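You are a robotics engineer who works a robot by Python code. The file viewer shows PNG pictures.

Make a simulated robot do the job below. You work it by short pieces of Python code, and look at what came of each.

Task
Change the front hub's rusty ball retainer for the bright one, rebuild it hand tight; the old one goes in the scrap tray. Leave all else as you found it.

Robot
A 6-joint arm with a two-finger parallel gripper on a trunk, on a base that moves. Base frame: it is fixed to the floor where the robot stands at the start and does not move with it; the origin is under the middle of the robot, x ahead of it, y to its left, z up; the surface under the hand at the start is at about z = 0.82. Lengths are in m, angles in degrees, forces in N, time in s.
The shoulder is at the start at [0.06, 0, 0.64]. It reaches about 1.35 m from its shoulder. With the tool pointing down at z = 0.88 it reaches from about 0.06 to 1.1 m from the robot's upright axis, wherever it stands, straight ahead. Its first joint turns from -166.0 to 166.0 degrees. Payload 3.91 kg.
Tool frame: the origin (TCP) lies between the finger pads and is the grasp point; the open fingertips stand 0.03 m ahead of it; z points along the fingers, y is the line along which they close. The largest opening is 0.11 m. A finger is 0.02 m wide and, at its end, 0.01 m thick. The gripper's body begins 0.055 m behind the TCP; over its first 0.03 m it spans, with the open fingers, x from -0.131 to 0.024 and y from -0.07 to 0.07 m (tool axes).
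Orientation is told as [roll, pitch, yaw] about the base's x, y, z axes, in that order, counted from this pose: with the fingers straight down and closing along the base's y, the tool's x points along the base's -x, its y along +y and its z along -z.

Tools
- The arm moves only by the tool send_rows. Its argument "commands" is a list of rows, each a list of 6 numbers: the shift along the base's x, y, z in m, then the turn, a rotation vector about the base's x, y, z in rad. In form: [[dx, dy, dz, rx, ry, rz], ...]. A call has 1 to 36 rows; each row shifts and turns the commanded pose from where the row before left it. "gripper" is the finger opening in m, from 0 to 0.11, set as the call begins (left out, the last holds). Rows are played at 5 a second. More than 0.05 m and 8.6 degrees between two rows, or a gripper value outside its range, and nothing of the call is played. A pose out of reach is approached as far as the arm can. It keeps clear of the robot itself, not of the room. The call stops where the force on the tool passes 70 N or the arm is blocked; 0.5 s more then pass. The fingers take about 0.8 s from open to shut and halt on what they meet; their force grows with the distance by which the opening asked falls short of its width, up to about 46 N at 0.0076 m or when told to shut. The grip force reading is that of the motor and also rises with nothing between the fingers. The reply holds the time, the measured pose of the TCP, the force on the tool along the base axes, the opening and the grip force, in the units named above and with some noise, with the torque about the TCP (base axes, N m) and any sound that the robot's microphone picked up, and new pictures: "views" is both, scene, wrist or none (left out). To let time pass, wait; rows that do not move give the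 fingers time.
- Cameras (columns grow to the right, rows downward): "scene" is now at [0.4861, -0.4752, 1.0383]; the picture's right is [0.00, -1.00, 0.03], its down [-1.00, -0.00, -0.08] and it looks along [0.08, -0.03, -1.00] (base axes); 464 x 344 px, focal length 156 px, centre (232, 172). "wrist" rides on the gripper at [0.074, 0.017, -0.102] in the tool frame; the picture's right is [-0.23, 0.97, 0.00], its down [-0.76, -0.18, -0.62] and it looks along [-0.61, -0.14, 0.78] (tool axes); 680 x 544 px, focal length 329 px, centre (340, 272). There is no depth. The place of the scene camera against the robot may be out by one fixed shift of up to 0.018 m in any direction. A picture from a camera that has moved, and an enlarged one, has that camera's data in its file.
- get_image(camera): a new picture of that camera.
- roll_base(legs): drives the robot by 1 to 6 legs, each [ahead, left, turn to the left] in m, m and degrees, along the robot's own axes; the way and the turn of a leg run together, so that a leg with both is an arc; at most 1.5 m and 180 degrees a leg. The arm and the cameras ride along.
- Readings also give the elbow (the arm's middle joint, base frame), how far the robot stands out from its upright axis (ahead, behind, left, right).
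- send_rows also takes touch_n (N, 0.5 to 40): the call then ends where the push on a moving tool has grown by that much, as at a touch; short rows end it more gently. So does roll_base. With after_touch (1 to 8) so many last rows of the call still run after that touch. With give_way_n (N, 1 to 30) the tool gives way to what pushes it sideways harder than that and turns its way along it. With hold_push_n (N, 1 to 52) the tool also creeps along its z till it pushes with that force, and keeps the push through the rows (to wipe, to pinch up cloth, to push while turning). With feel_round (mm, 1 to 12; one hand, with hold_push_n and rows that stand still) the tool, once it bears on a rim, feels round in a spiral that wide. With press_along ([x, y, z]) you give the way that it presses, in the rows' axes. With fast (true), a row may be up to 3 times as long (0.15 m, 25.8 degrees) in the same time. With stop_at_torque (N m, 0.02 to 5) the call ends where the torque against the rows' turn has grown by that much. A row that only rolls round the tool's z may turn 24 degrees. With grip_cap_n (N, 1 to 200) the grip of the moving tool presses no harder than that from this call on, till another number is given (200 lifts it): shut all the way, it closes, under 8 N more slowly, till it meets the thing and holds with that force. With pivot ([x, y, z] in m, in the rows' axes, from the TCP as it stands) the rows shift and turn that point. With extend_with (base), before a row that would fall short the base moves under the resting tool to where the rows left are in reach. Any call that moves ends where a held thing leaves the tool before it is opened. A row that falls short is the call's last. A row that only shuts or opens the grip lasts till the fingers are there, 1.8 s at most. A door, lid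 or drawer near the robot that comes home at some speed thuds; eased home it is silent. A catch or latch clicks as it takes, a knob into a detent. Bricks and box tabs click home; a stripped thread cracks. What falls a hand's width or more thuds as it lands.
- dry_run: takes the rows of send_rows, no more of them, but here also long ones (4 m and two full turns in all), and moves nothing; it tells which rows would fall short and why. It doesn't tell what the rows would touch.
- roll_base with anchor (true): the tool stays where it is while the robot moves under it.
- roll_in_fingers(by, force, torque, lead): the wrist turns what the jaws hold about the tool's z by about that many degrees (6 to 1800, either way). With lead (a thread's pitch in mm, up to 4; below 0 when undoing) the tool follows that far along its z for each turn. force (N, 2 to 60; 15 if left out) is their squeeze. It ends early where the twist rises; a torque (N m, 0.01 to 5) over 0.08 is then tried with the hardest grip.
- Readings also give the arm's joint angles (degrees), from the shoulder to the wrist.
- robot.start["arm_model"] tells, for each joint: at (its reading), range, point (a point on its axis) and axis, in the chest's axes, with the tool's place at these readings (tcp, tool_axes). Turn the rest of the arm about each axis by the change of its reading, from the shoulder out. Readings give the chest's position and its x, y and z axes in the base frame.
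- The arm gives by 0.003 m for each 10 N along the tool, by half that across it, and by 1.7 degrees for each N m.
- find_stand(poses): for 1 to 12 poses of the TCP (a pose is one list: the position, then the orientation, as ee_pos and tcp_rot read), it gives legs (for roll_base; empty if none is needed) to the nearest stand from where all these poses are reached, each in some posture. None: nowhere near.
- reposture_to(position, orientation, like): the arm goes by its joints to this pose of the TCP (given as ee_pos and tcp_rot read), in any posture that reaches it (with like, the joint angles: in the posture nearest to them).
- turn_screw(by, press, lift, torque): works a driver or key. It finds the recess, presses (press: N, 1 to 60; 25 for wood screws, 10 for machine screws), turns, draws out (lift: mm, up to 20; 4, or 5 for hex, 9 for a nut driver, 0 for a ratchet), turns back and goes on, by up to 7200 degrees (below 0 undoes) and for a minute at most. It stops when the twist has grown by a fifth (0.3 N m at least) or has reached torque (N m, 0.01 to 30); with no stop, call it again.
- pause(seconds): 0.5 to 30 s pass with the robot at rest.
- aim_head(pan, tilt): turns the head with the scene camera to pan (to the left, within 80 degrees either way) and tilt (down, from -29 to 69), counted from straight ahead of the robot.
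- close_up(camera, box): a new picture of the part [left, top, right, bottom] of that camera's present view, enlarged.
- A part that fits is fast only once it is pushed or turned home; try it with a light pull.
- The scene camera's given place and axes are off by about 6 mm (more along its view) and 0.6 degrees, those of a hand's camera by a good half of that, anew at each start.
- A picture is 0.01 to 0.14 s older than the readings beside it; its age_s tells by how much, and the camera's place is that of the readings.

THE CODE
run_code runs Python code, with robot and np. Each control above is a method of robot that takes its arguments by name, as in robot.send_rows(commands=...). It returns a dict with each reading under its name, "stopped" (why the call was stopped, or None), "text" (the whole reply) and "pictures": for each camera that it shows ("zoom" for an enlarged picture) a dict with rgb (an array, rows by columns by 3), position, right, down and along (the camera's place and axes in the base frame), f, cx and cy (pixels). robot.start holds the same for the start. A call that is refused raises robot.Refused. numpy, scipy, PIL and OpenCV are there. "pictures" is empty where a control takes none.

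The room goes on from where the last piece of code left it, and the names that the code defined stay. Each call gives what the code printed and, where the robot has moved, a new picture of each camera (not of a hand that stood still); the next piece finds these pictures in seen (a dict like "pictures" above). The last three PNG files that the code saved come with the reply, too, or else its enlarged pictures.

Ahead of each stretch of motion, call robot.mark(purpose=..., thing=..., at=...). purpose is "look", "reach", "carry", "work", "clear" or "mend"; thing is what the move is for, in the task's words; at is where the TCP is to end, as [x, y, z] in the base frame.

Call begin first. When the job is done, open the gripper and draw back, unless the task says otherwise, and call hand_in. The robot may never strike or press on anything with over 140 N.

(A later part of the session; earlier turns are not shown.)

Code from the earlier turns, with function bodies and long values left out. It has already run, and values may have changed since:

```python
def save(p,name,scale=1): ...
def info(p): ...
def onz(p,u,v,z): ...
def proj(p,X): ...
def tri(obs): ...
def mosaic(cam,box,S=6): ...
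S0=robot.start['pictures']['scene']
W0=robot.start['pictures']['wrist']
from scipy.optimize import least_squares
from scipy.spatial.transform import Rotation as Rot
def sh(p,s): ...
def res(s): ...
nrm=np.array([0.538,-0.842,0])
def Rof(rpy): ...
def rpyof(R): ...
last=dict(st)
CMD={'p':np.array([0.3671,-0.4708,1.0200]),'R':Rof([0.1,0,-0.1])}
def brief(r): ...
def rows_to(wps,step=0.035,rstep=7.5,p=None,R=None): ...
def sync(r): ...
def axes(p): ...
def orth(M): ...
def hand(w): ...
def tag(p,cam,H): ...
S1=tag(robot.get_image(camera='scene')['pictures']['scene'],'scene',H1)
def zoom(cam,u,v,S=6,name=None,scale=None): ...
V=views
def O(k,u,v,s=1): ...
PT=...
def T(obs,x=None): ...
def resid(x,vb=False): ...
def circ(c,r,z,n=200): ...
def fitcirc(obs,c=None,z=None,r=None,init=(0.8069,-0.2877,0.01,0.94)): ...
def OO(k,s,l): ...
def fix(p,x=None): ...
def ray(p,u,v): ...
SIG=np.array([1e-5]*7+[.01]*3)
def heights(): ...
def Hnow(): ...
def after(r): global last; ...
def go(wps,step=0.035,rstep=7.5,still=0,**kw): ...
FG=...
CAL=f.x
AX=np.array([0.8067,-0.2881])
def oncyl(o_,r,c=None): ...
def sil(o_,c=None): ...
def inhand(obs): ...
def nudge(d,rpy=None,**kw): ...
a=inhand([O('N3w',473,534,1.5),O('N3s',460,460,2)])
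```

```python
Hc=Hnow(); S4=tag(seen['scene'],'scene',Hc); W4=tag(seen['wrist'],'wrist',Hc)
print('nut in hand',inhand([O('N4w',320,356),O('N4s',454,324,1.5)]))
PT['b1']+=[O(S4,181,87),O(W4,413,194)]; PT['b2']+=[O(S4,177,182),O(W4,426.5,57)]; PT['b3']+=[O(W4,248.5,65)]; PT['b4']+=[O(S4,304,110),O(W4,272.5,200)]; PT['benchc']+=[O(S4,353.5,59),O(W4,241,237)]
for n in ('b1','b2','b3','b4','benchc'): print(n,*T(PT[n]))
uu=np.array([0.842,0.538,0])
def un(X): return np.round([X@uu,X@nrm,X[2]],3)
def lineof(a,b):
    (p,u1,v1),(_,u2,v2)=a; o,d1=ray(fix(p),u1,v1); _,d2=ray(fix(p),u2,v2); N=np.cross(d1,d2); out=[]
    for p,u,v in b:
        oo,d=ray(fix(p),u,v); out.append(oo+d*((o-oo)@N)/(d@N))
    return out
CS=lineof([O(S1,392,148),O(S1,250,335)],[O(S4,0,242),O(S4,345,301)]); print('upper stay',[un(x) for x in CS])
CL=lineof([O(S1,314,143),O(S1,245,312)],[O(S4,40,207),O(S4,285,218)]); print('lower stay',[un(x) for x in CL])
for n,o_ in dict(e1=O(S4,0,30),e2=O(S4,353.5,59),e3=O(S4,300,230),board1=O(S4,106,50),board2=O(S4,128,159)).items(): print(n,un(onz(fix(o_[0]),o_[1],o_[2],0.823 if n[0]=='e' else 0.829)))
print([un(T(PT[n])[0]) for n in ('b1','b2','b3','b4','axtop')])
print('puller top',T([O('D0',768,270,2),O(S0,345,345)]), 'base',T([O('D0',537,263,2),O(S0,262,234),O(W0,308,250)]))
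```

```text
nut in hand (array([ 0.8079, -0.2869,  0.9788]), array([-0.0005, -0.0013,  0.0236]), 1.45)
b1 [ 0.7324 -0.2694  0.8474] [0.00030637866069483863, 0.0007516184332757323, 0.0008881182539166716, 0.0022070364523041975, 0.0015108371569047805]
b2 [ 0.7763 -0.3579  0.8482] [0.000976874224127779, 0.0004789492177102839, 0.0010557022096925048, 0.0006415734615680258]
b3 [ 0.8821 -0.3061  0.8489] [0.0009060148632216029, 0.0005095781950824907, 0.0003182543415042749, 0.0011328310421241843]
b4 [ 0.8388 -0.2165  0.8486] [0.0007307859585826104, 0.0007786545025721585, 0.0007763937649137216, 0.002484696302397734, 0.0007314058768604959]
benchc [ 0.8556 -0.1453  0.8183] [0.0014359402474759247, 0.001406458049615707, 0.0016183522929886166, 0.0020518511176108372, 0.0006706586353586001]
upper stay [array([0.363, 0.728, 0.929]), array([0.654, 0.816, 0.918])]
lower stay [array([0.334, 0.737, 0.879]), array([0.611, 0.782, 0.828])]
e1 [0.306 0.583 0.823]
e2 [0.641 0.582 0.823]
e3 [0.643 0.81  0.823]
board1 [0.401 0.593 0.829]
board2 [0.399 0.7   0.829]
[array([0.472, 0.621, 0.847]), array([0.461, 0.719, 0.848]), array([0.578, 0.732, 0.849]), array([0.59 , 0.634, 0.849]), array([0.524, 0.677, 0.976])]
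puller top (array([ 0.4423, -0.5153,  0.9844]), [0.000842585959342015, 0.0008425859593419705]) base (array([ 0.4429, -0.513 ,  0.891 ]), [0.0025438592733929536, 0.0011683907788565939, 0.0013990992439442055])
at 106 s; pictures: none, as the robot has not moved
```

```python
PT['hn']=[O('N4w',320,356),O('N4s',454,324,1.5)]
PT['hn1']=[O('N4w',348,464),O('N4s',457,258,1.5)]
PT['hn2']=[O('N4w',290,243),O('N4s',451,384,1.5)]
PT['n2a']=[O('N2w',672,680,1.5),O('N2s',324,443,2)]; PT['n2b']=[O('N2w',289,575,1.5),O('N2s',562,521,2)]
PT['n3a']=[O('N3w',659,570,1.5),O('N3s',345,398,2)]; PT['n3b']=[O('N3w',283,469,1.5),O('N3s',571,479,2)]
for k in ('D0','A1s','N1s','N2s','N3s','N4s'):
    Hp,HR=V[k]['H']; print(k,HR.T@(V[k]['position']-Hp),np.round(Rot.from_matrix(HR.T@orth(axes(V[k]))).as_euler('xyz',degrees=True),2), HR.T@(fix(V[k])['position']-Hp))
def xy(u,n,z): return uu*u+nrm*n+np.array([0,0,z])
def seg(a,b,r,n=30): return [np.r_[a+(b-a)*t,r] for t in np.linspace(0,1,n)]
A3=lambda z:np.array([AX[0],AX[1],z])
FRAME=seg(xy(.33,.735,.95),xy(.625,.775,.95),.012)+seg(xy(.33,.737,.89),xy(.62,.76,.86),.012)+seg(xy(.31,.745,.89),xy(.31,.745,.955),.024)
def HUB(shell=True):
    o=seg(A3(.85),A3(.971),.006)+seg(A3(.85),A3(.87),.011)
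    if shell: o+=seg(A3(.88),A3(.93),.016)+seg(A3(.93),A3(.955),.011)+[np.r_[x,0.002] for z in (.93,.889) for x in circ(AX,.024,z,24)]
    return o
bc=[T(PT[n])[0] for n in ('b1','b2','b3','b4')]
BLOCK=sum([seg(bc[i],bc[(i+1)%4],0.0) for i in range(4)],[])
BOARD=seg(xy(.401,.593,.829),xy(.399,.70,.829),0)+[np.r_[xy(.378,.61,.84),.015],np.r_[xy(.365,.665,.825),.024]]
def clear(p,R,obs,gap=0.035,head=(0,25),vb=False):
    obs=np.array(obs); q=(obs[:,:3]-p)@R; r=obs[:,3]
    def box(lo,hi): return (np.linalg.norm(np.maximum(np.maximum(np.array(lo)-q,q-np.array(hi)),0),axis=1)-r).min()
    def cap(a,b,rr):
        a=np.array(a);b=np.array(b); t=np.clip((q-a)@(b-a)/((b-a)@(b-a)),0,1); return (np.linalg.norm(q-a-t[:,None]*(b-a),axis=1)-r-rr).min()
    pa,ti=np.radians(head); piv=np.array([-.11,0,-.13]); hd=np.array([np.sin(ti),np.cos(ti)*np.sin(pa),np.cos(ti)*np.cos(pa)])
    d=dict(fing=box([-.011,-gap/2-.017,-.055],[.011,gap/2+.017,.03]),rail=box([-.024,-.07,-.085],[.024,.07,-.055]),body=box([-.04,-.072,-.2],[.04,.072,-.082]),cam=cap([.078,.017,-.107],[.04,.01,-.13],.022),head=cap(piv,piv+hd*.105,.022))
    return {k:round(v,3) for k,v in d.items()} if vb else min(d.values())
for (u,n) in [(.432,.612),(.432,.635),(.432,.66),(.615,.612),(.615,.64),(.615,.665),(.612,.69),(.585,.607)]:
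    best=sorted([(round(clear(xy(u,n,.855),Rof([0,0,y]),FRAME+HUB()+BLOCK+BOARD),3),y) for y in range(-30,150,10)])[::-1][:3]
    print(u,n,best,clear(xy(u,n,.855),Rof([0,0,best[0][1]]),FRAME+HUB()+BLOCK+BOARD,vb=True))
```

```text
D0 [-0.0799 -0.0006 -0.0145] [-15.02   0.02 -90.04] [-0.077  -0.0087 -0.0045]
A1s [-0.0788 -0.0012 -0.0136] [-15.01  -0.06 -90.03] [-0.0715 -0.0076 -0.0036]
N1s [-0.0585 -0.0001 -0.0156] [-25.17  -0.13 -90.04] [-0.0495 -0.0056 -0.0061]
N2s [-0.0587  0.0001 -0.0169] [-25.04  -0.04 -90.03] [-0.0498 -0.0054 -0.0074]
N3s [-0.0597  0.0005 -0.0163] [-24.98  -0.11 -89.93] [-0.0506 -0.0048 -0.0069]
N4s [-0.0585  0.0012 -0.017 ] [-25.07   0.04 -89.98] [-0.0494  0.0031 -0.0075]
0.432 0.612 [(np.float64(0.017), 40), (np.float64(0.014), 30), (np.float64(0.011), 50)] {'fing': np.float64(0.017), 'rail': np.float64(0.034), 'body': np.float64(0.019), 'cam': np.float64(0.088), 'head': np.float64(0.025)}
0.432 0.635 [(np.float64(0.01), 50), (np.float64(0.007), 40), (np.float64(0.005), 60)] {'fing': np.float64(0.01), 'rail': np.float64(0.026), 'body': np.float64(0.012), 'cam': np.float64(0.062), 'head': np.float64(0.021)}
0.432 0.66 [(np.float64(-0.001), 80), (np.float64(-0.003), 70), (np.float64(-0.005), 60)] {'fing': np.float64(0.0), 'rail': np.float64(0.002), 'body': np.float64(-0.001), 'cam': np.float64(0.002), 'head': np.float64(0.022)}
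0.615 0.612 [(np.float64(0.019), 50), (np.float64(0.016), 110), (np.float64(0.016), 40)] {'fing': np.float64(0.019), 'rail': np.float64(0.055), 'body': np.float64(0.04), 'cam': np.float64(0.024), 'head': np.float64(0.083)}
0.615 0.64 [(np.float64(0.013), 30), (np.float64(0.012), 40), (np.float64(0.01), 20)] {'fing': np.float64(0.013), 'rail': np.float64(0.038), 'body': np.float64(0.023), 'cam': np.float64(0.024), 'head': np.float64(0.077)}
0.615 0.665 [(np.float64(0.013), 20), (np.float64(0.008), 10), (np.float64(0.003), 30)] {'fing': np.float64(0.013), 'rail': np.float64(0.025), 'body': np.float64(0.02), 'cam': np.float64(0.017), 'head': np.float64(0.07)}
0.612 0.69 [(np.float64(-0.004), 80), (np.float64(-0.004), -30), (np.float64(-0.006), 20)] {'fing': np.float64(0.0), 'rail': np.float64(0.0), 'body': np.float64(-0.004), 'cam': np.float64(-0.003), 'head': np.float64(0.056)}
0.585 0.607 [(np.float64(0.008), 120), (np.float64(0.005), 130), (np.float64(0.001), 70)] {'fing': np.float64(0.014), 'rail': np.float64(0.023), 'body': np.float64(0.01), 'cam': np.float64(0.008), 'head': np.float64(0.079)}
at 106 s; pictures: none, as the robot has not moved
```

```python
FG+=[(O('N4s',365,210,1.5),-1,0.0083),(O('N4s',535,206,1.5),-1,-0.0083)]
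f=least_squares(lambda x:np.r_[resid(x),x[17:]/SIG],CAL,x_scale=0.001,loss='soft_l1',max_nfev=30); print(f.cost,f.x); CAL=f.x
print(T(PT['axtop']), inhand(PT['hn']))
PN=xy(.616,.611,0); print(PN,clear(xy(.616,.611,.853),Rof([0,0,42]),FRAME+HUB()+BLOCK+BOARD,gap=.028,vb=True))
def down(dist,step=0.0015,touch=2.0,**kw):
    n=int(np.ceil(dist/step)); return after(robot.send_rows(commands=[[0,0,-dist/n,0,0,0]]*n,touch_n=touch,**kw))
Z=lambda P,z:np.array([P[0],P[1],z])
robot.mark(purpose='carry',thing="front hub's locknut",at=list(Z(PN,0.854)))
p=CMD['p'].copy()
r=go([(Z(p,1.014),None,0.004),(Z(p,1.028),[0,0,120],0.014),(Z(PN,1.02),[0,0,48],0.03),(Z(PN,0.99),[0,0,42],0.03),(Z(PN,0.885),None,0.025),(Z(PN,0.864),None,0.011)])
if not r['stopped']: r=down(0.02)
V['N5w']=zoom('wrist',340,215,4,'a.png',1); V['N5s']=zoom('scene',215,250,2,'b.png',1.5)
```

```text
46.78448028812854 [ 0.0008  0.0018 -0.0008 -0.0066  0.0013 -0.0095 -0.0003 -0.0013  0.0056
 -0.0012  0.0018  0.0043  0.0027  0.0057  0.0101  0.0097  0.0007  0.
 -0.     -0.     -0.      0.      0.     -0.      0.0008 -0.0084 -0.0014]
(array([ 0.8066, -0.2882,  0.9758]), [0.0005028677211785757, 7.274749275509398e-05, 0.00046119449185417843, 0.00019539938157951318, 0.00019266976148327883]) (array([ 0.807, -0.288,  0.979]), array([-0.0002,  0.0001,  0.0234]), 0.14)
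[ 0.8474 -0.1831  0.    ] {'fing': np.float64(0.018), 'rail': np.float64(0.051), 'body': np.float64(0.035), 'cam': np.float64(0.032), 'head': np.float64(0.082)}
clock: 111.0 | ee_pos: [0.846, -0.1841, 0.8653] | tcp_rot: [-0.2, 0.2, 42.0] | contact_force: [0.3, -0.4, 0.5] | moment: [-0.03, -0.03, -0.02] | finger_gap: 0.0161 | gripper_force: 43.8 | joint angles: [13.1, 21.7, 0.0, 83.4, -0.4, 74.6, -55.0] | joints allow a turn about the tool's z of: [220.0, -110.0] | head pan, tilt: [0.1, 25.0] | stopped: None
   H [ 0.8465 -0.1838  0.8653] [-0.22  0.35 42.02]
clock: 114.1 | ee_pos: [0.847, -0.1851, 0.8508] | tcp_rot: [-0.2, 0.3, 42.1] | contact_force: [0.3, -0.9, 1.3] | moment: [0.0, -0.02, -0.02] | finger_gap: 0.0161 | gripper_force: 43.5 | joint angles: [13.1, 22.0, 0.0, 84.5, -0.4, 73.2, -55.1] | joints allow a turn about the tool's z of: [220.0, -110.0] | head pan, tilt: [0.1, 25.0] | stopped in row 13: the force on the tool changed by as much as was asked; the commanded pose now lies on the row's line, as far along as the tool got | stopped: stopped in row 13: the force on the tool changed by as much as was asked; the commanded pose now lies on the row's line, as far along as the tool got
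   H [ 0.8466 -0.1851  0.8511] [-0.2  0.4 42.1]
at 114 s; pictures: scene, wrist, a.png, b.png
```

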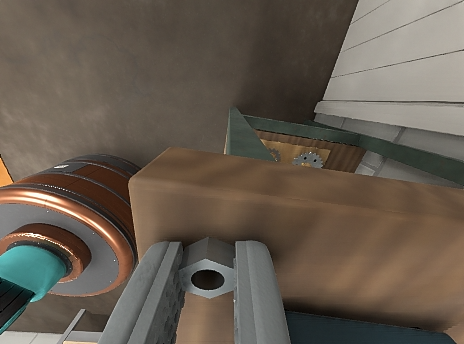

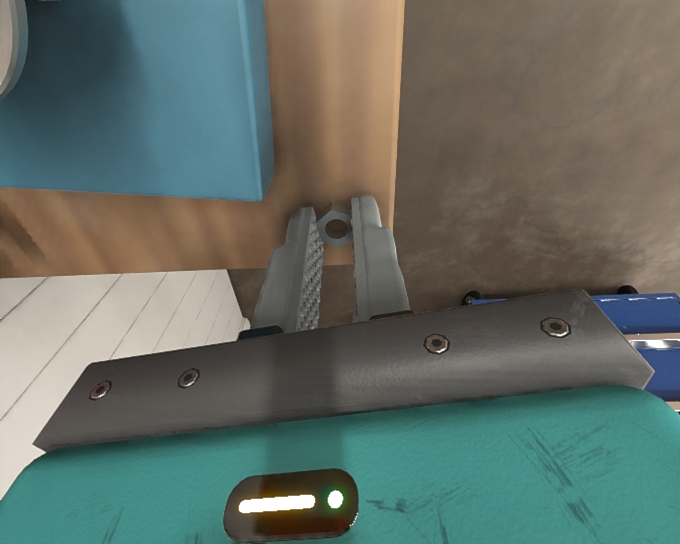

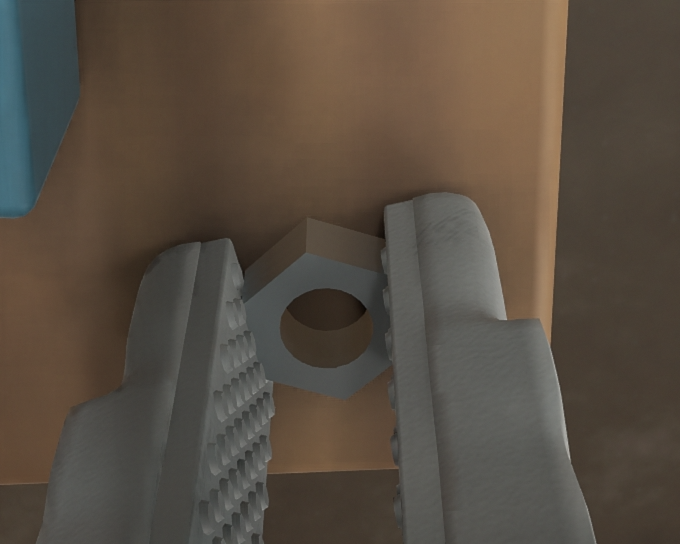

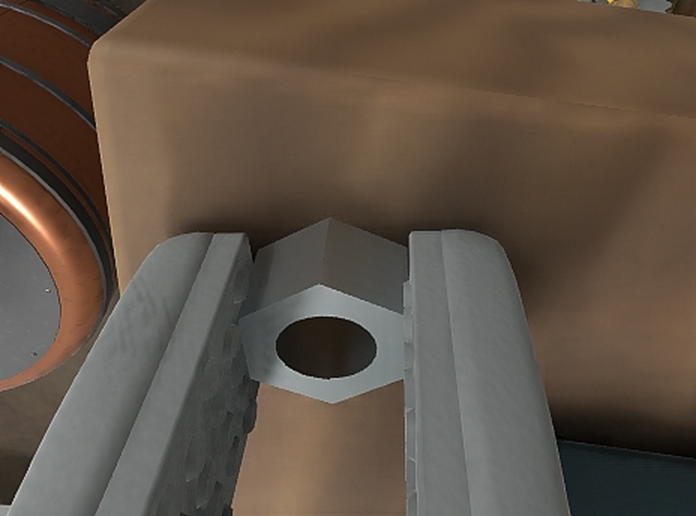

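```python
NUT=(CMD['p'].copy()+np.array(last['ee_pos']))/2; NUTyaw=42.1
robot.mark(purpose='clear',thing="front hub's locknut",at=list(Z(NUT,1.02)))
r=go([],still=1,gripper=0.028)
robot.mark(purpose='reach',thing="front hub's spacer",at=list(Z(AX,0.9848)))
r=go([(Z(NUT,0.865),None,0.014),(Z(NUT,1.005),None,0.035),(Z(NUT*0.85+Z(AX,0)*0.15,1.024),None,0.035),(Z(AX,1.022),[0,0,35],0.03),(Z(AX,0.9848),None,0.01)])
V['S1w']=zoom('wrist',340,215,6,'a.png',1); V['S1s']=zoom('scene',215,250,2,'b.png',1.5)
```

```text
clock: 114.7 | ee_pos: [0.8472, -0.184, 0.8496] | tcp_rot: [-0.1, 0.3, 42.1] | contact_force: [0.0, 0.0, -0.4] | mean force: [0.09, 0.31, 0.8] | moment: [0.02, 0.03, 0.0] | finger_gap: 0.028 | gripper_force: 0.1 | joint angles: [13.1, 22.1, 0.0, 84.5, -0.3, 73.2, -55.1] | joints allow a turn about the tool's z of: [220.0, -110.0] | head pan, tilt: [0.1, 25.0] | stopped: None
   H [ 0.8475 -0.1822  0.8495] [-0.18  0.34 42.01]
clock: 118.3 | ee_pos: [0.8068, -0.2902, 0.9847] | tcp_rot: [0.1, -0.1, 35.0] | contact_force: [-0.2, 0.2, 0.6] | moment: [0.03, 0.01, 0.01] | finger_gap: 0.028 | gripper_force: 0.0 | joint angles: [21.3, 20.0, 0.0, 73.4, 0.1, 86.5, -56.3] | joints allow a turn about the tool's z of: [220.0, -110.0] | head pan, tilt: [0.1, 25.0] | stopped: None
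   H [ 0.8065 -0.2889  0.9851] [ 0.13  0.01 34.99]
at 118 s; pictures: scene, wrist, a.png, b.png
```

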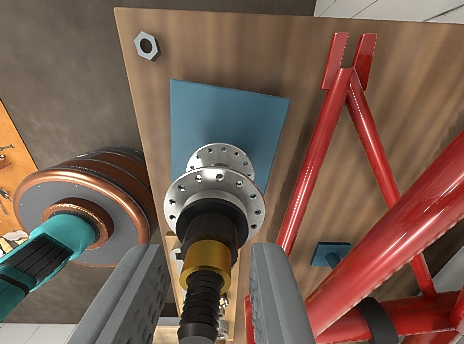

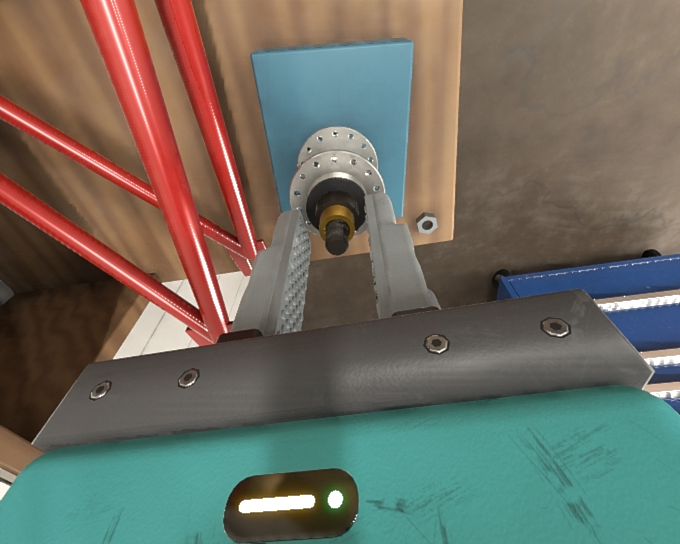

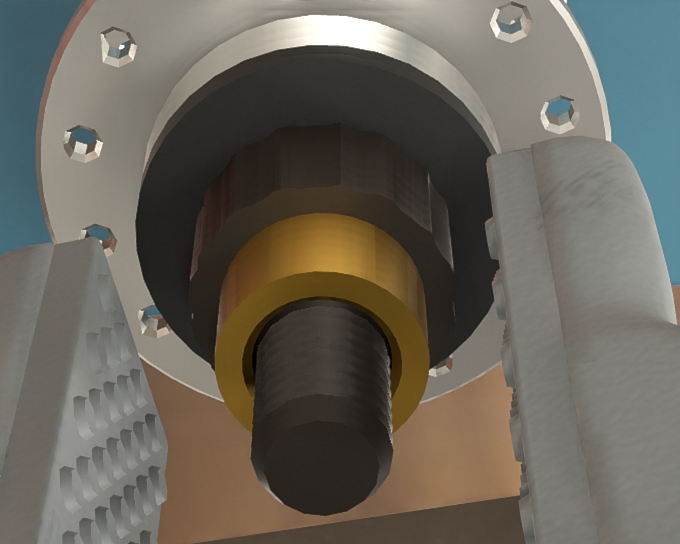

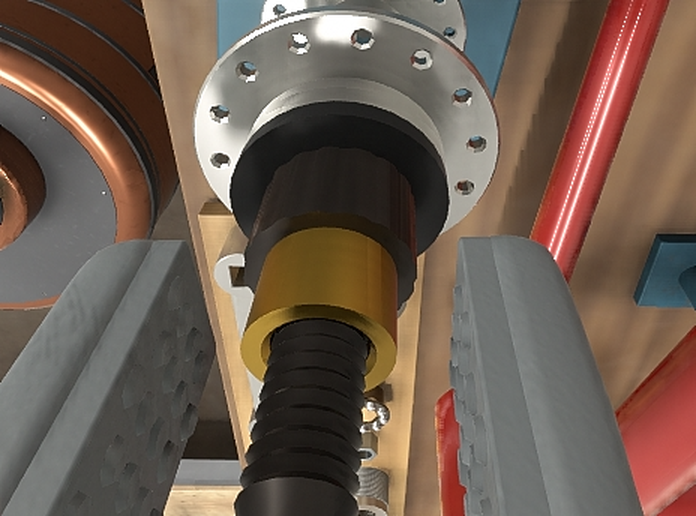

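```python
def circhand(obs,r=None,z0=None):
    Hp,HR=obs[0][0]['H']; c,d,z,e=fitcirc(obs,r=r,init=(Hp[0],Hp[1],0.008,Hp[2]-0.025 if z0 is None else z0)); X=np.r_[c,z]
    print('world',X,'hand',HR.T@(X-Hp),'diam',d,e); return X,HR.T@(X-Hp)
X,h=circhand(OO('S1w',1,[(215,360),(429,360),(323,271),(245,298),(400,298)])+OO('S1s',1.5,[(240,350),(397,350),(320,305)]))
assert np.abs(h[:2]).max()<0.002 and 0.02<h[2]<0.025
r=go([(CMD['p']+CMD['R']@np.r_[h[:2],0],None)],still=2,gripper=0.0,grip_cap_n=15)
V['S2w']=zoom('wrist',340,215,6,'a.png',1); V['S2s']=zoom('scene',215,250,2,'b.png',1.5)
PS=xy(.614,.657,0)
print([(y,clear(xy(.614,.657,.852),Rof([0,0,y]),FRAME+HUB()+BLOCK+BOARD,gap=.026,vb=True)) for y in (10,20,30)])
```

```text
world [ 0.8067 -0.2883  0.9626] hand [-0.0005  0.0004  0.0225] diam 0.0159 [ 0.03 -0.08 -0.05  0.02  0.06  0.05 -0.03  0.01]
clock: 119.8 | ee_pos: [0.8069, -0.2899, 0.9851] | tcp_rot: [0.0, 0.0, 35.0] | contact_force: [0.2, 0.4, -0.5] | mean force: [0.83, 0.43, 0.2] | moment: [0.03, -0.04, 0.02] | finger_gap: 0.015 | gripper_force: 13.9 | joint angles: [21.3, 20.0, 0.0, 73.4, 0.0, 86.4, -56.3] | joints allow a turn about the tool's z of: [220.0, -110.0] | head pan, tilt: [0.1, 25.0] | stopped: None
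   H [ 0.8066 -0.2886  0.9855] [-0.01  0.02 35.01]
[(10, {'fing': np.float64(0.007), 'rail': np.float64(0.024), 'body': np.float64(0.009), 'cam': np.float64(0.031), 'head': np.float64(0.065)}), (20, {'fing': np.float64(0.012), 'rail': np.float64(0.032), 'body': np.float64(0.017), 'cam': np.float64(0.02), 'head': np.float64(0.075)}), (30, {'fing': np.float64(0.013), 'rail': np.float64(0.034), 'body': np.float64(0.022), 'cam': np.float64(0.01), 'head': np.float64(0.077)})]
at 120 s; pictures: scene, wrist, a.png, b.png
```

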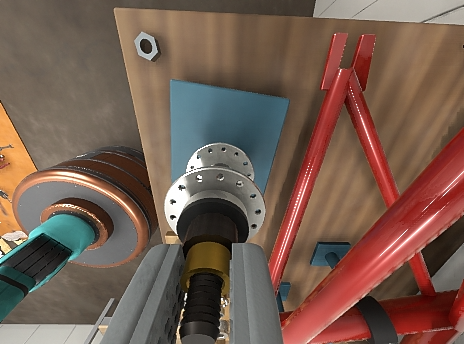

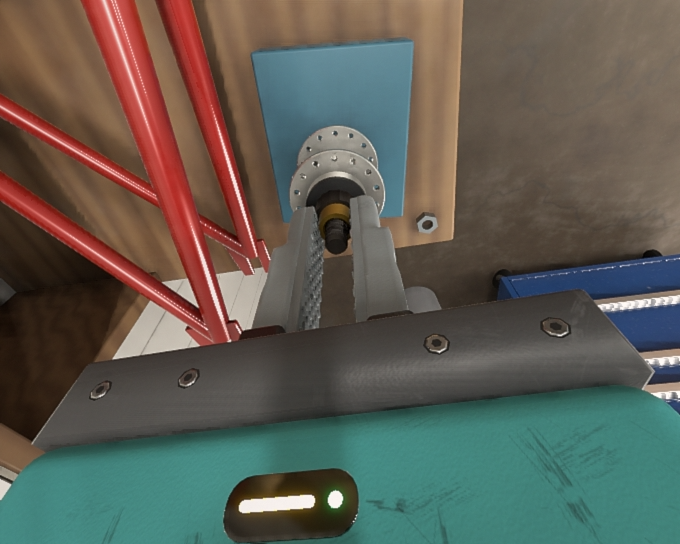

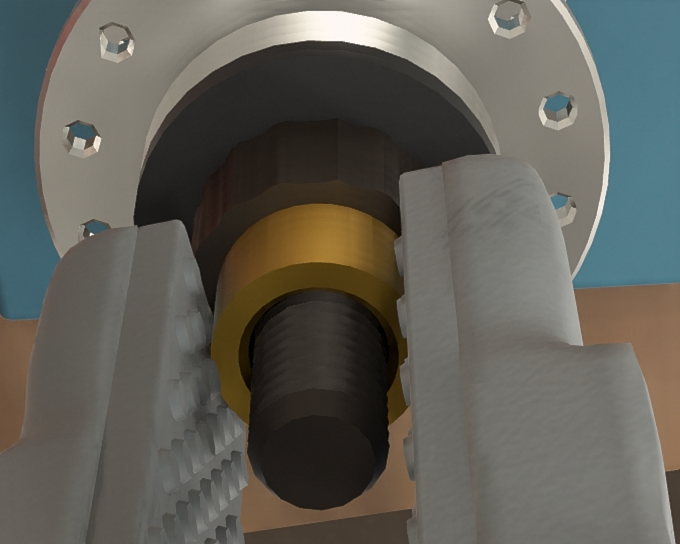

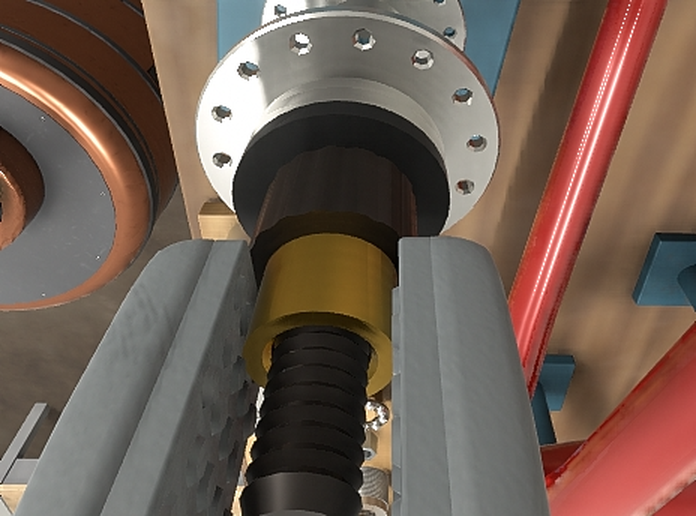

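```python
PS=xy(.614,.655,0)
robot.mark(purpose='carry',thing="front hub's spacer",at=list(Z(PS,0.852)))
p=CMD['p'].copy()
r=go([(Z(p,1.012),None,0.005),(Z(p,1.024),[0,0,33],0.014),(Z(PS,1.016),[0,0,20],0.03),(Z(PS,0.905),None,0.028)])
def lower(z1,z2,touch=2.0,s1=0.005,s2=0.0015,**kw):
    return go([(Z(CMD['p'],z1),None,s1),(Z(CMD['p'],z2),None,s2)],touch_n=touch,**kw)
if not r['stopped']: r=lower(0.857,0.848)
V['S3w']=zoom('wrist',340,215,4,'a.png',1); V['S3s']=zoom('scene',215,250,2,'b.png',1.5)
```

```text
clock: 124.0 | ee_pos: [0.8691, -0.2231, 0.9046] | tcp_rot: [0.3, -0.1, 20.2] | contact_force: [-0.1, -0.4, -0.1] | moment: [-0.02, 0.02, -0.01] | finger_gap: 0.015 | gripper_force: 13.6 | joint angles: [15.5, 24.3, 0.0, 75.3, 0.3, 80.1, -35.8] | joints allow a turn about the tool's z of: [200.0, -130.0] | head pan, tilt: [0.1, 25.0] | stopped: None
   H [ 0.8698 -0.2211  0.9056] [ 0.29 -0.11 20.33]
clock: 127.7 | ee_pos: [0.8691, -0.2221, 0.8515] | tcp_rot: [0.3, -0.1, 20.2] | contact_force: [0.0, -0.4, 1.8] | moment: [-0.03, 0.01, 0.01] | finger_gap: 0.015 | gripper_force: 13.7 | joint angles: [15.4, 25.1, 0.0, 79.7, 0.3, 74.9, -35.8] | joints allow a turn about the tool's z of: [200.0, -130.0] | head pan, tilt: [0.1, 25.0] | stopped in row 16: the force on the tool changed by as much as was asked; the commanded pose now lies on the row's line, as far along as the tool got | stopped: stopped in row 16: the force on the tool changed by as much as was asked; the commanded pose now lies on the row's line, as far along as the tool got
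   H [ 0.8697 -0.2218  0.8509] [ 0.28 -0.1  20.24]
at 128 s; pictures: scene, wrist, a.png, b.png
```

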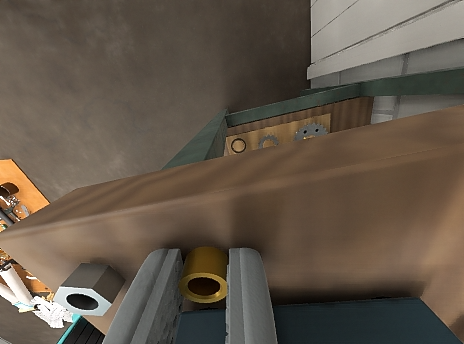

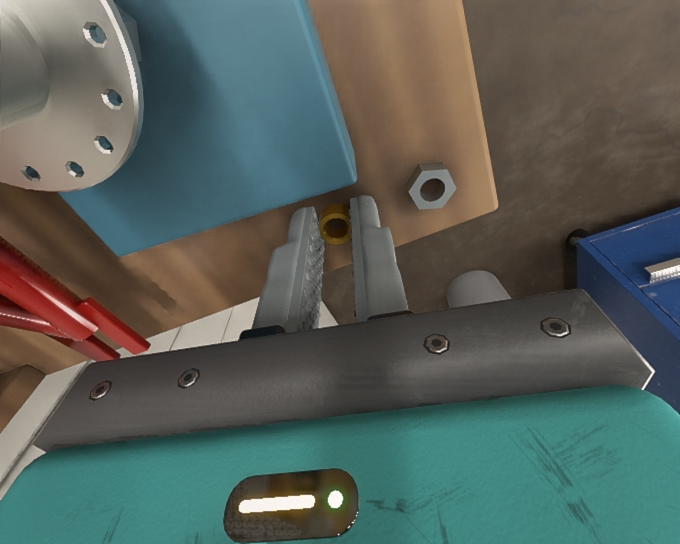

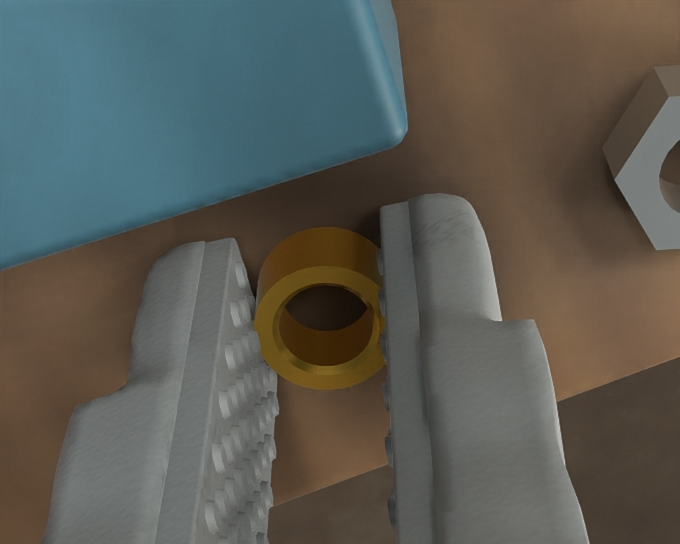

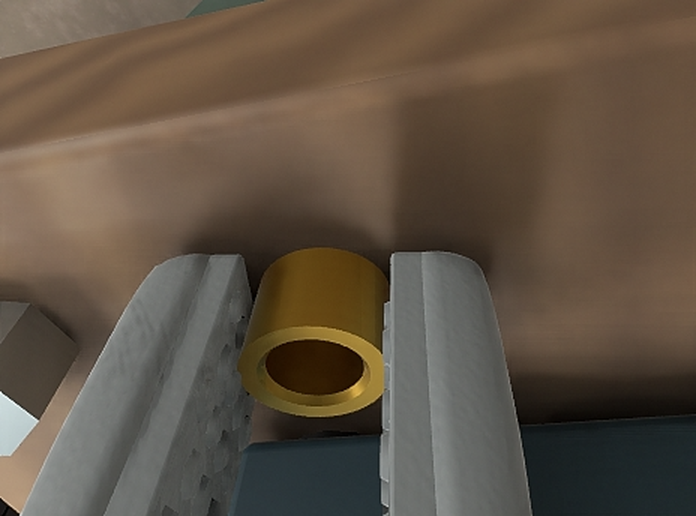

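```python
SPC=(CMD['p'].copy()+np.array(last['ee_pos']))/2
robot.mark(purpose='clear',thing="front hub's spacer",at=list(Z(SPC,1.01)))
r=go([],still=1,gripper=0.031)
robot.mark(purpose='reach',thing="front hub's cone",at=list(Z(AX,0.975)))
r=go([(Z(SPC,0.866),None,0.015),(Z(SPC,1.005),None,0.035),(Z(SPC*0.85+Z(AX,0)*0.15,1.024),[0,0,27],0.035),(Z(AX,1.022),[0,0,49],0.03),(Z(AX,0.9752),[0,0,57],0.012)])
V['C1w']=zoom('wrist',340,215,6,'a.png',1); V['C1s']=zoom('scene',215,250,2,'b.png',1.5)
```

```text
clock: 128.9 | ee_pos: [0.869, -0.2222, 0.8527] | tcp_rot: [0.4, -0.1, 20.2] | contact_force: [0.1, 0.1, -0.2] | mean force: [-0.06, -0.13, 0.25] | moment: [-0.02, 0.0, 0.0] | finger_gap: 0.031 | gripper_force: 0.0 | joint angles: [15.5, 25.1, 0.0, 79.7, 0.3, 75.0, -35.8] | joints allow a turn about the tool's z of: [200.0, -130.0] | head pan, tilt: [0.1, 25.0] | stopped: None
   H [ 0.8699 -0.2224  0.8521] [ 0.37 -0.09 20.23]
clock: 132.1 | ee_pos: [0.8061, -0.287, 0.9747] | tcp_rot: [-0.1, 0.0, 56.8] | contact_force: [0.2, 0.6, -0.3] | moment: [0.0, 0.0, -0.01] | finger_gap: 0.031 | gripper_force: 0.1 | joint angles: [21.1, 19.8, 0.0, 74.8, 0.0, 85.0, -78.0] | joints allow a turn about the tool's z of: [250.0, -90.0] | head pan, tilt: [0.1, 25.0] | stopped: None
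   H [ 0.8052 -0.2877  0.9751] [-0.06 -0.04 56.92]
at 132 s; pictures: scene, wrist, a.png, b.png
```

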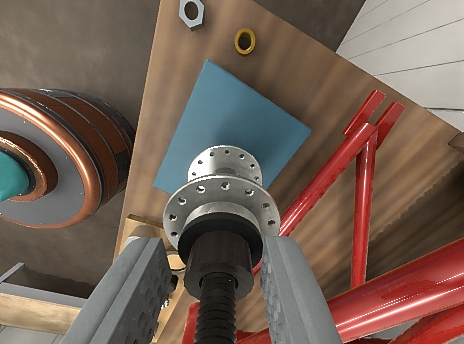

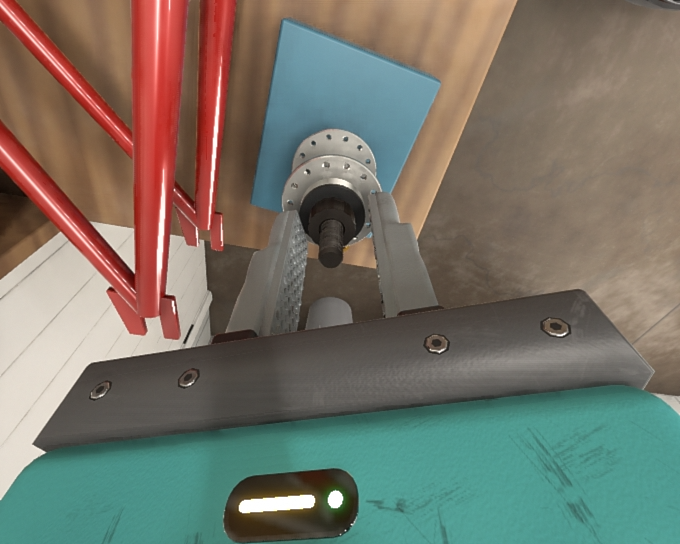

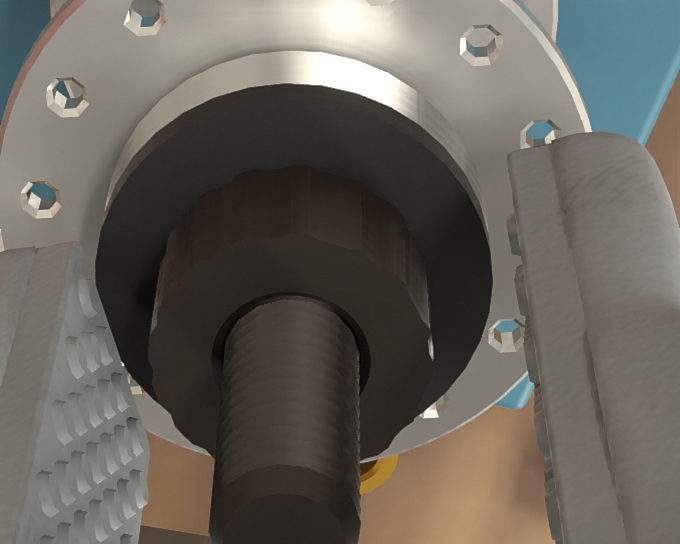

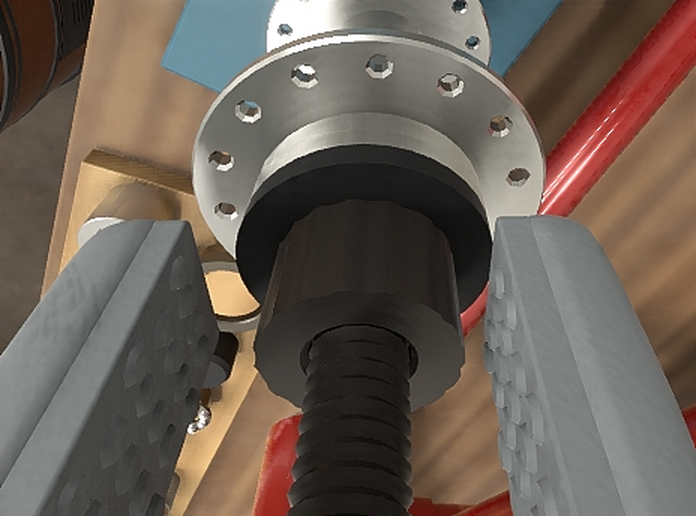

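```python
X,h=circhand(OO('C1w',1,[(211,360),(371,360),(291,292),(235,312),(348,312)])+OO('C1s',1.5,[(300,358),(419,358),(360,323)]))
CONE_TOP0=X.copy()
assert np.abs(h[:2]).max()<0.003 and 0.02<h[2]<0.025
r=go([(CMD['p']+CMD['R']@np.r_[h[:2],0],None)],grip_cap_n=200)
robot.mark(purpose='work',thing="front hub's cone",at=list(Z(AX,0.985)))
r=after(robot.roll_in_fingers(by=-1800,force=20,torque=1.2,lead=-1.0))
V['C2w']=zoom('wrist',340,215,6,'a.png',1); V['C2s']=zoom('scene',225,250,2,'b.png',1.5)
```

```text
world [ 0.8063 -0.2889  0.9531] hand [ 0.0005 -0.0016  0.022 ] diam 0.0119 [ 0.17 -0.23 -0.01  0.05 -0.07  0.27 -0.22  0.06]
clock: 132.8 | ee_pos: [0.8072, -0.2884, 0.9737] | tcp_rot: [-0.1, -0.1, 56.8] | contact_force: [0.7, 0.1, 0.8] | moment: [0.01, -0.02, 0.01] | finger_gap: 0.031 | gripper_force: 0.0 | joint angles: [21.2, 19.9, 0.0, 74.7, 0.0, 85.0, -78.0] | joints allow a turn about the tool's z of: [250.0, -90.0] | head pan, tilt: [0.1, 25.0] | stopped: None
   H [ 0.8066 -0.2873  0.9758] [-0.08 -0.09 56.87]
clock: 197.2 | ee_pos: [0.8074, -0.2897, 0.9829] | tcp_rot: [-0.3, -0.3, 128.1] | contact_force: [0.6, 0.5, -1.1] | mean force: [-0.5, 0.54, -1.7] | moment: [-0.03, 0.01, 0.01] | finger_gap: 0.0314 | gripper_force: 0.1 | joint angles: [21.4, 20.2, 0.0, 73.6, 0.4, 86.1, -149.5] | head pan, tilt: [0.1, 25.0] | fingers rolled: -1510.0 | strokes: 9 | stopped: None
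   H [ 0.8088 -0.2898  0.981 ] [ -0.18  -0.3  128.05]
at 197 s; pictures: scene, wrist, a.png, b.png
```

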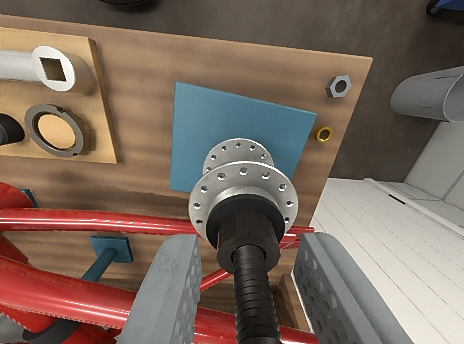

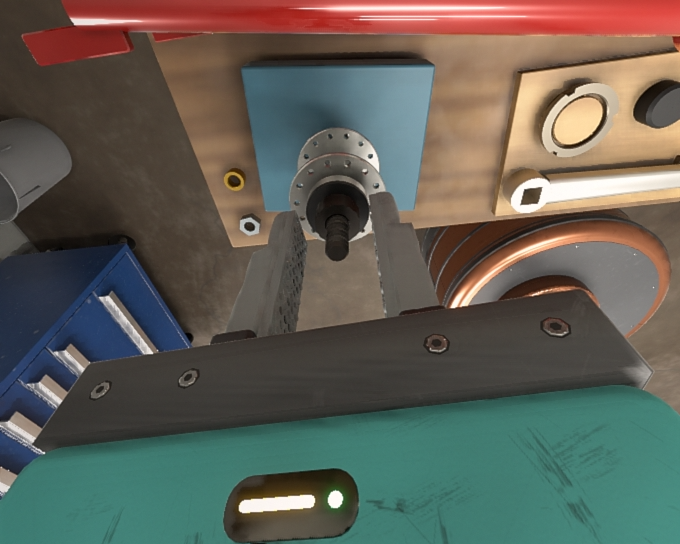

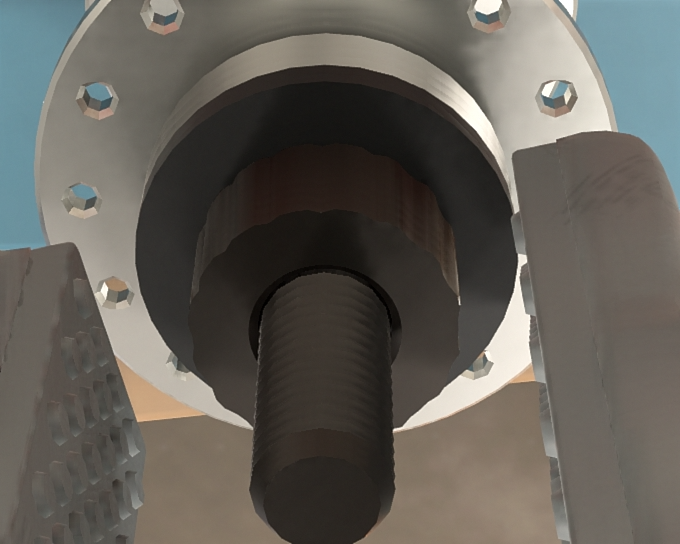

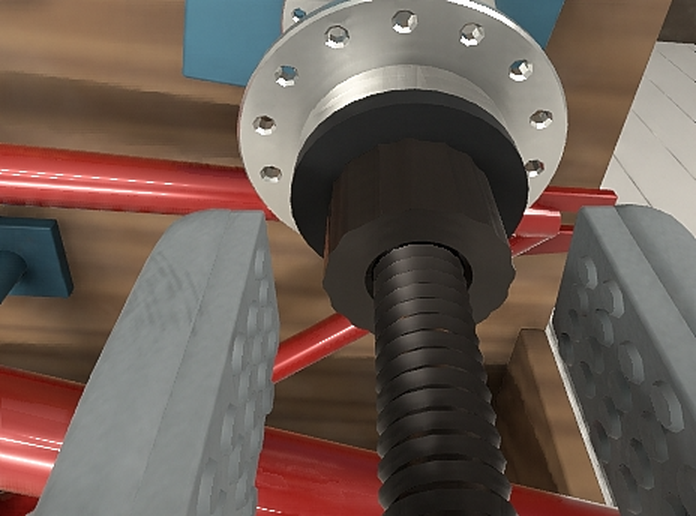

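```python
print(last['text'])
X,h=circhand(OO('C2w',1,[(249,330),(401,330),(325,266),(270,287),(380,287)])+OO('C2s',1.5,[(365,282),(474,280),(420,241)]))
print(X-CONE_TOP0)
a,_=circhand(OO('C2w',1,[(37,175),(618,175),(230,412),(60,60),(595,60)])+OO('C2s',1.5,[(238,130),(567,130),(300,27),(500,22)]),z0=0.93)
b,_=circhand(OO('C1w',1,[(0,200),(592,150),(25,80),(200,450)])+OO('C1s',1.5,[(192,165),(547,170),(375,36),(250,78),(500,82)]),z0=0.93)
V['C2t']=zoom('scene',245,215,4,'a.png',2)
im=np.clip((V['C2t']['rgb']/255.)**0.5*255,0,255).astype(np.uint8); save(im,'a.png',2)
```

```text
clock: 197.2
ee_pos: [0.8074, -0.2897, 0.9829]
tcp_rot: [-0.3, -0.3, 128.1]
contact_force: [0.6, 0.5, -1.1]
mean force: [-0.5, 0.54, -1.7]
moment: [-0.03, 0.01, 0.01]
finger_gap: 0.0314
gripper_force: 0.1
joint angles: [21.4, 20.2, 0.0, 73.6, 0.4, 86.1, -149.5]
elbow: [0.288, -0.0913, 1.1817]
robot x, y, heading: [0.0028, -0.0006, -0.1]
stands out: [0.866, 0.305, 0.305, 0.385]
chest position: [0.0625, -0.0014, 0.6392]
chest axes: [[1.0, -0.0001, -0.0045], [0.0001, 1.0, 0.0014], [0.0045, -0.0014, 1.0]]
head pan, tilt: [0.1, 25.0]
fingers rolled: -1510.0
strokes: 9
world [ 0.8075 -0.2885  0.9523] hand [-0.0017  0.0003  0.0288] diam 0.012 [-0.05 -0.22  0.06 -0.01 -0.07  0.24  0.03  0.03]
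[ 0.0012  0.0004 -0.0008]
world [ 0.8076 -0.2888  0.929 ] hand [-0.0012  0.0005  0.052 ] diam 0.0503 [-0.02 -0.48 -0.46 -0.08 -0.34  0.64  0.53  0.43 -0.22]
world [ 0.8065 -0.2888  0.9308] hand [ 0.0003 -0.0016  0.0443] diam 0.0496 [-0.1  -0.32  0.02 -0.24  0.57  0.13  0.3  -0.43  0.09]
at 197 s; pictures: a.png
```

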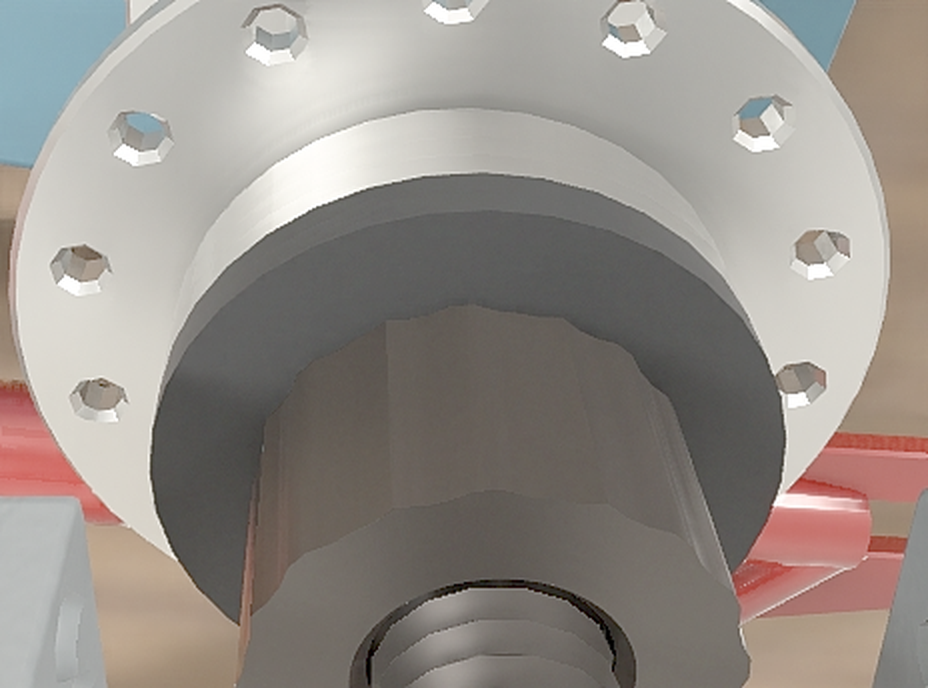

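```python
robot.mark(purpose='work',thing="front hub's cone",at=list(Z(AX,0.983)))
r=go([(CMD['p']+CMD['R']@np.array([-0.0013,0.0003,0.0068]),[0,0,128],0.004)])
r=go([],still=1,gripper=0.0)
V['C3w']=zoom('wrist',340,215,6); V['C3s']=zoom('scene',245,250,2,'a.png',1.5)
r=go([(CMD['p']+[0,0,0.008],None,0.001)],touch_n=5)
V['C4w']=zoom('wrist',340,215,6,'b.png',1); V['C4s']=zoom('scene',245,250,2,'c.png',1.5)
```

```text
clock: 198.0 | ee_pos: [0.8072, -0.2894, 0.9745] | tcp_rot: [-0.2, 0.1, 128.1] | contact_force: [-0.1, -0.2, 0.2] | moment: [0.02, 0.01, -0.03] | finger_gap: 0.0314 | gripper_force: 0.0 | joint angles: [21.3, 20.0, 0.0, 74.6, 0.2, 85.0, -149.4] | joints allow a turn about the tool's z of: [320.0, -20.0] | head pan, tilt: [0.1, 25.0] | stopped: None
   H [ 0.807  -0.2887  0.9738] [ -0.27   0.08 128.08]
clock: 198.6 | ee_pos: [0.807, -0.289, 0.9746] | tcp_rot: [-0.4, 0.1, 127.6] | contact_force: [3.4, 0.5, 0.0] | mean force: [1.92, 0.22, 0.12] | moment: [0.0, -0.08, 0.07] | finger_gap: 0.0195 | gripper_force: 45.9 | joint angles: [21.3, 19.9, 0.0, 74.7, 0.3, 84.9, -149.0] | joints allow a turn about the tool's z of: [320.0, -20.0] | head pan, tilt: [0.1, 25.0] | stopped: None
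   H [ 0.807  -0.2892  0.9745] [ -0.23   0.16 127.6 ]
clock: 199.9 | ee_pos: [0.807, -0.289, 0.9746] | tcp_rot: [-0.3, 0.0, 127.8] | contact_force: [-1.7, 2.1, 0.5] | moment: [0.05, -0.07, 0.13] | finger_gap: 0.0195 | gripper_force: 46.2 | joint angles: [21.3, 19.9, 0.0, 74.6, 0.4, 85.0, -149.1] | joints allow a turn about the tool's z of: [320.0, -20.0] | head pan, tilt: [0.1, 25.0] | stopped in row 4: the force on the tool changed by as much as was asked; the commanded pose now lies on the row's line, as far along as the tool got | stopped: stopped in row 4: the force on the tool changed by as much as was asked; the commanded pose now lies on the row's line, as far along as the tool got
   H [ 0.8071 -0.2892  0.9745] [ -0.29   0.08 127.67]
at 200 s; pictures: scene, wrist, a.png, b.png, c.png
```

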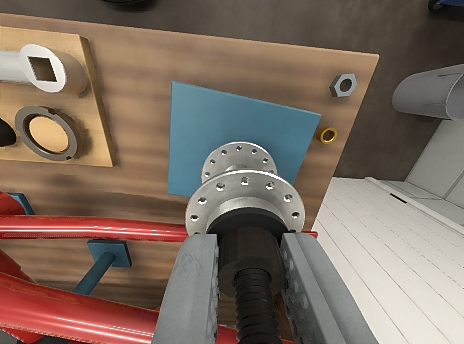

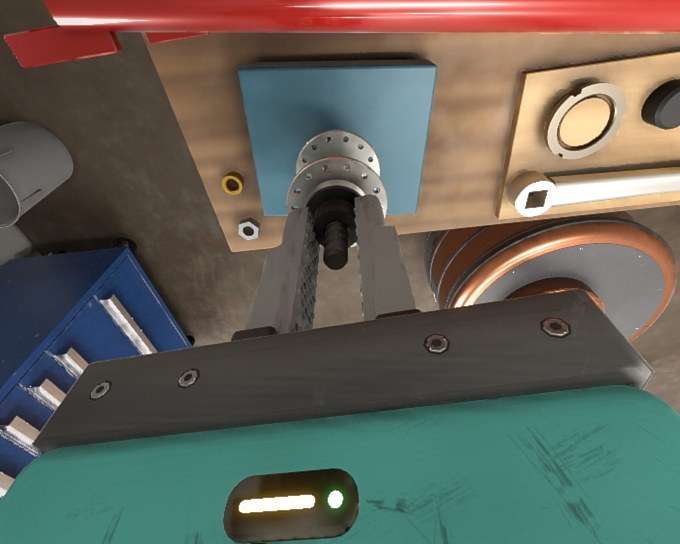

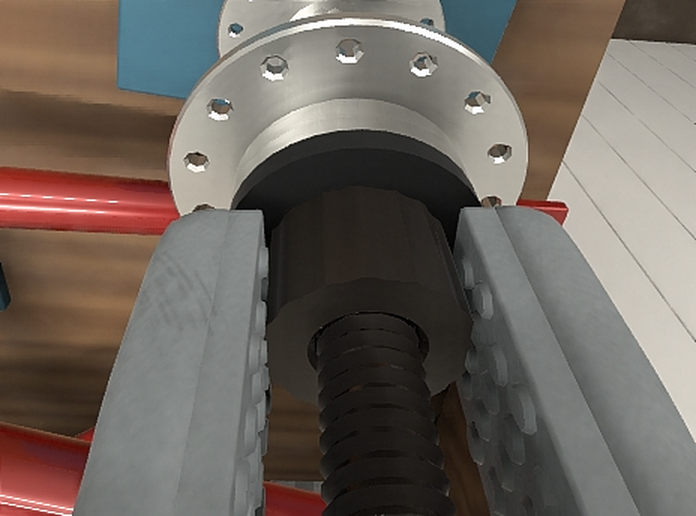

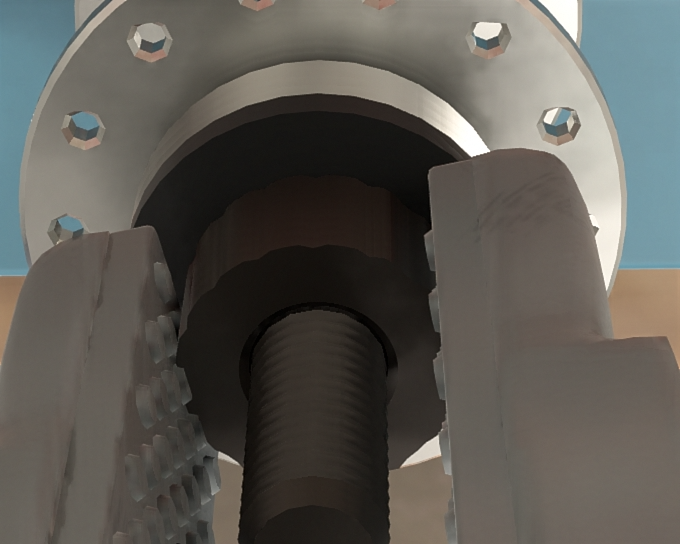

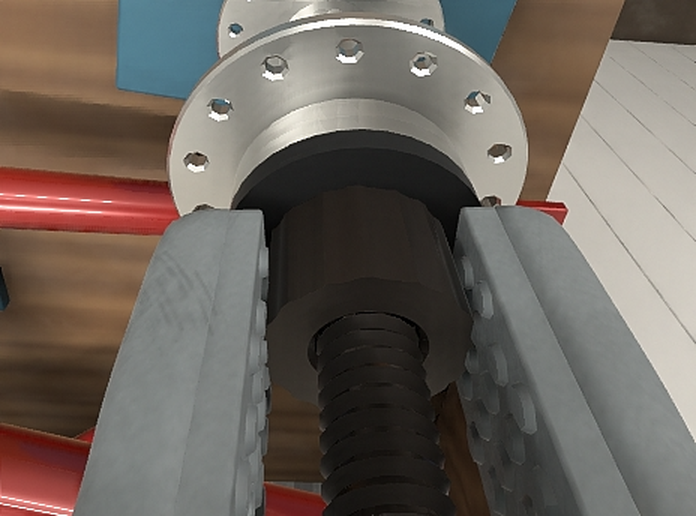

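```python
def turn(deg,step=6,dz=0,**kw):
    n=int(np.ceil(abs(deg)/step)); ax=-CMD['R'][:,2]
    return after(robot.send_rows(commands=[[0,0,dz/n]+[float(v) for v in ax*np.radians(deg)/n]]*n,**kw))
def bright(p,g=0.5): return np.clip((p['rgb']/255.)**g*255,0,255).astype(np.uint8)
r=turn(18,4.5,stop_at_torque=1.5)
V['C5w']=zoom('wrist',340,215,6); V['C5s']=zoom('scene',245,250,2)
save(np.hstack([bright(V['C4s']),bright(V['C5s'])]),'a.png',1.6); save(np.hstack([bright(V['C4w']),bright(V['C5w'])]),'b.png',1)
```

```text
clock: 201.2 | ee_pos: [0.8074, -0.2892, 0.9747] | tcp_rot: [-0.3, 0.4, 145.2] | contact_force: [3.0, 0.3, 0.2] | moment: [-0.04, -0.02, -0.2] | finger_gap: 0.0194 | gripper_force: 45.9 | joint angles: [21.3, 19.9, 0.0, 74.7, 0.3, 84.7, -166.6] | joints allow a turn about the tool's z of: [340.0, 0.0] | head pan, tilt: [0.1, 25.0] | stopped: None
   H [ 0.8072 -0.2893  0.9744] [ -0.22   0.39 145.21]
at 201 s; pictures: scene, wrist, a.png, b.png
```

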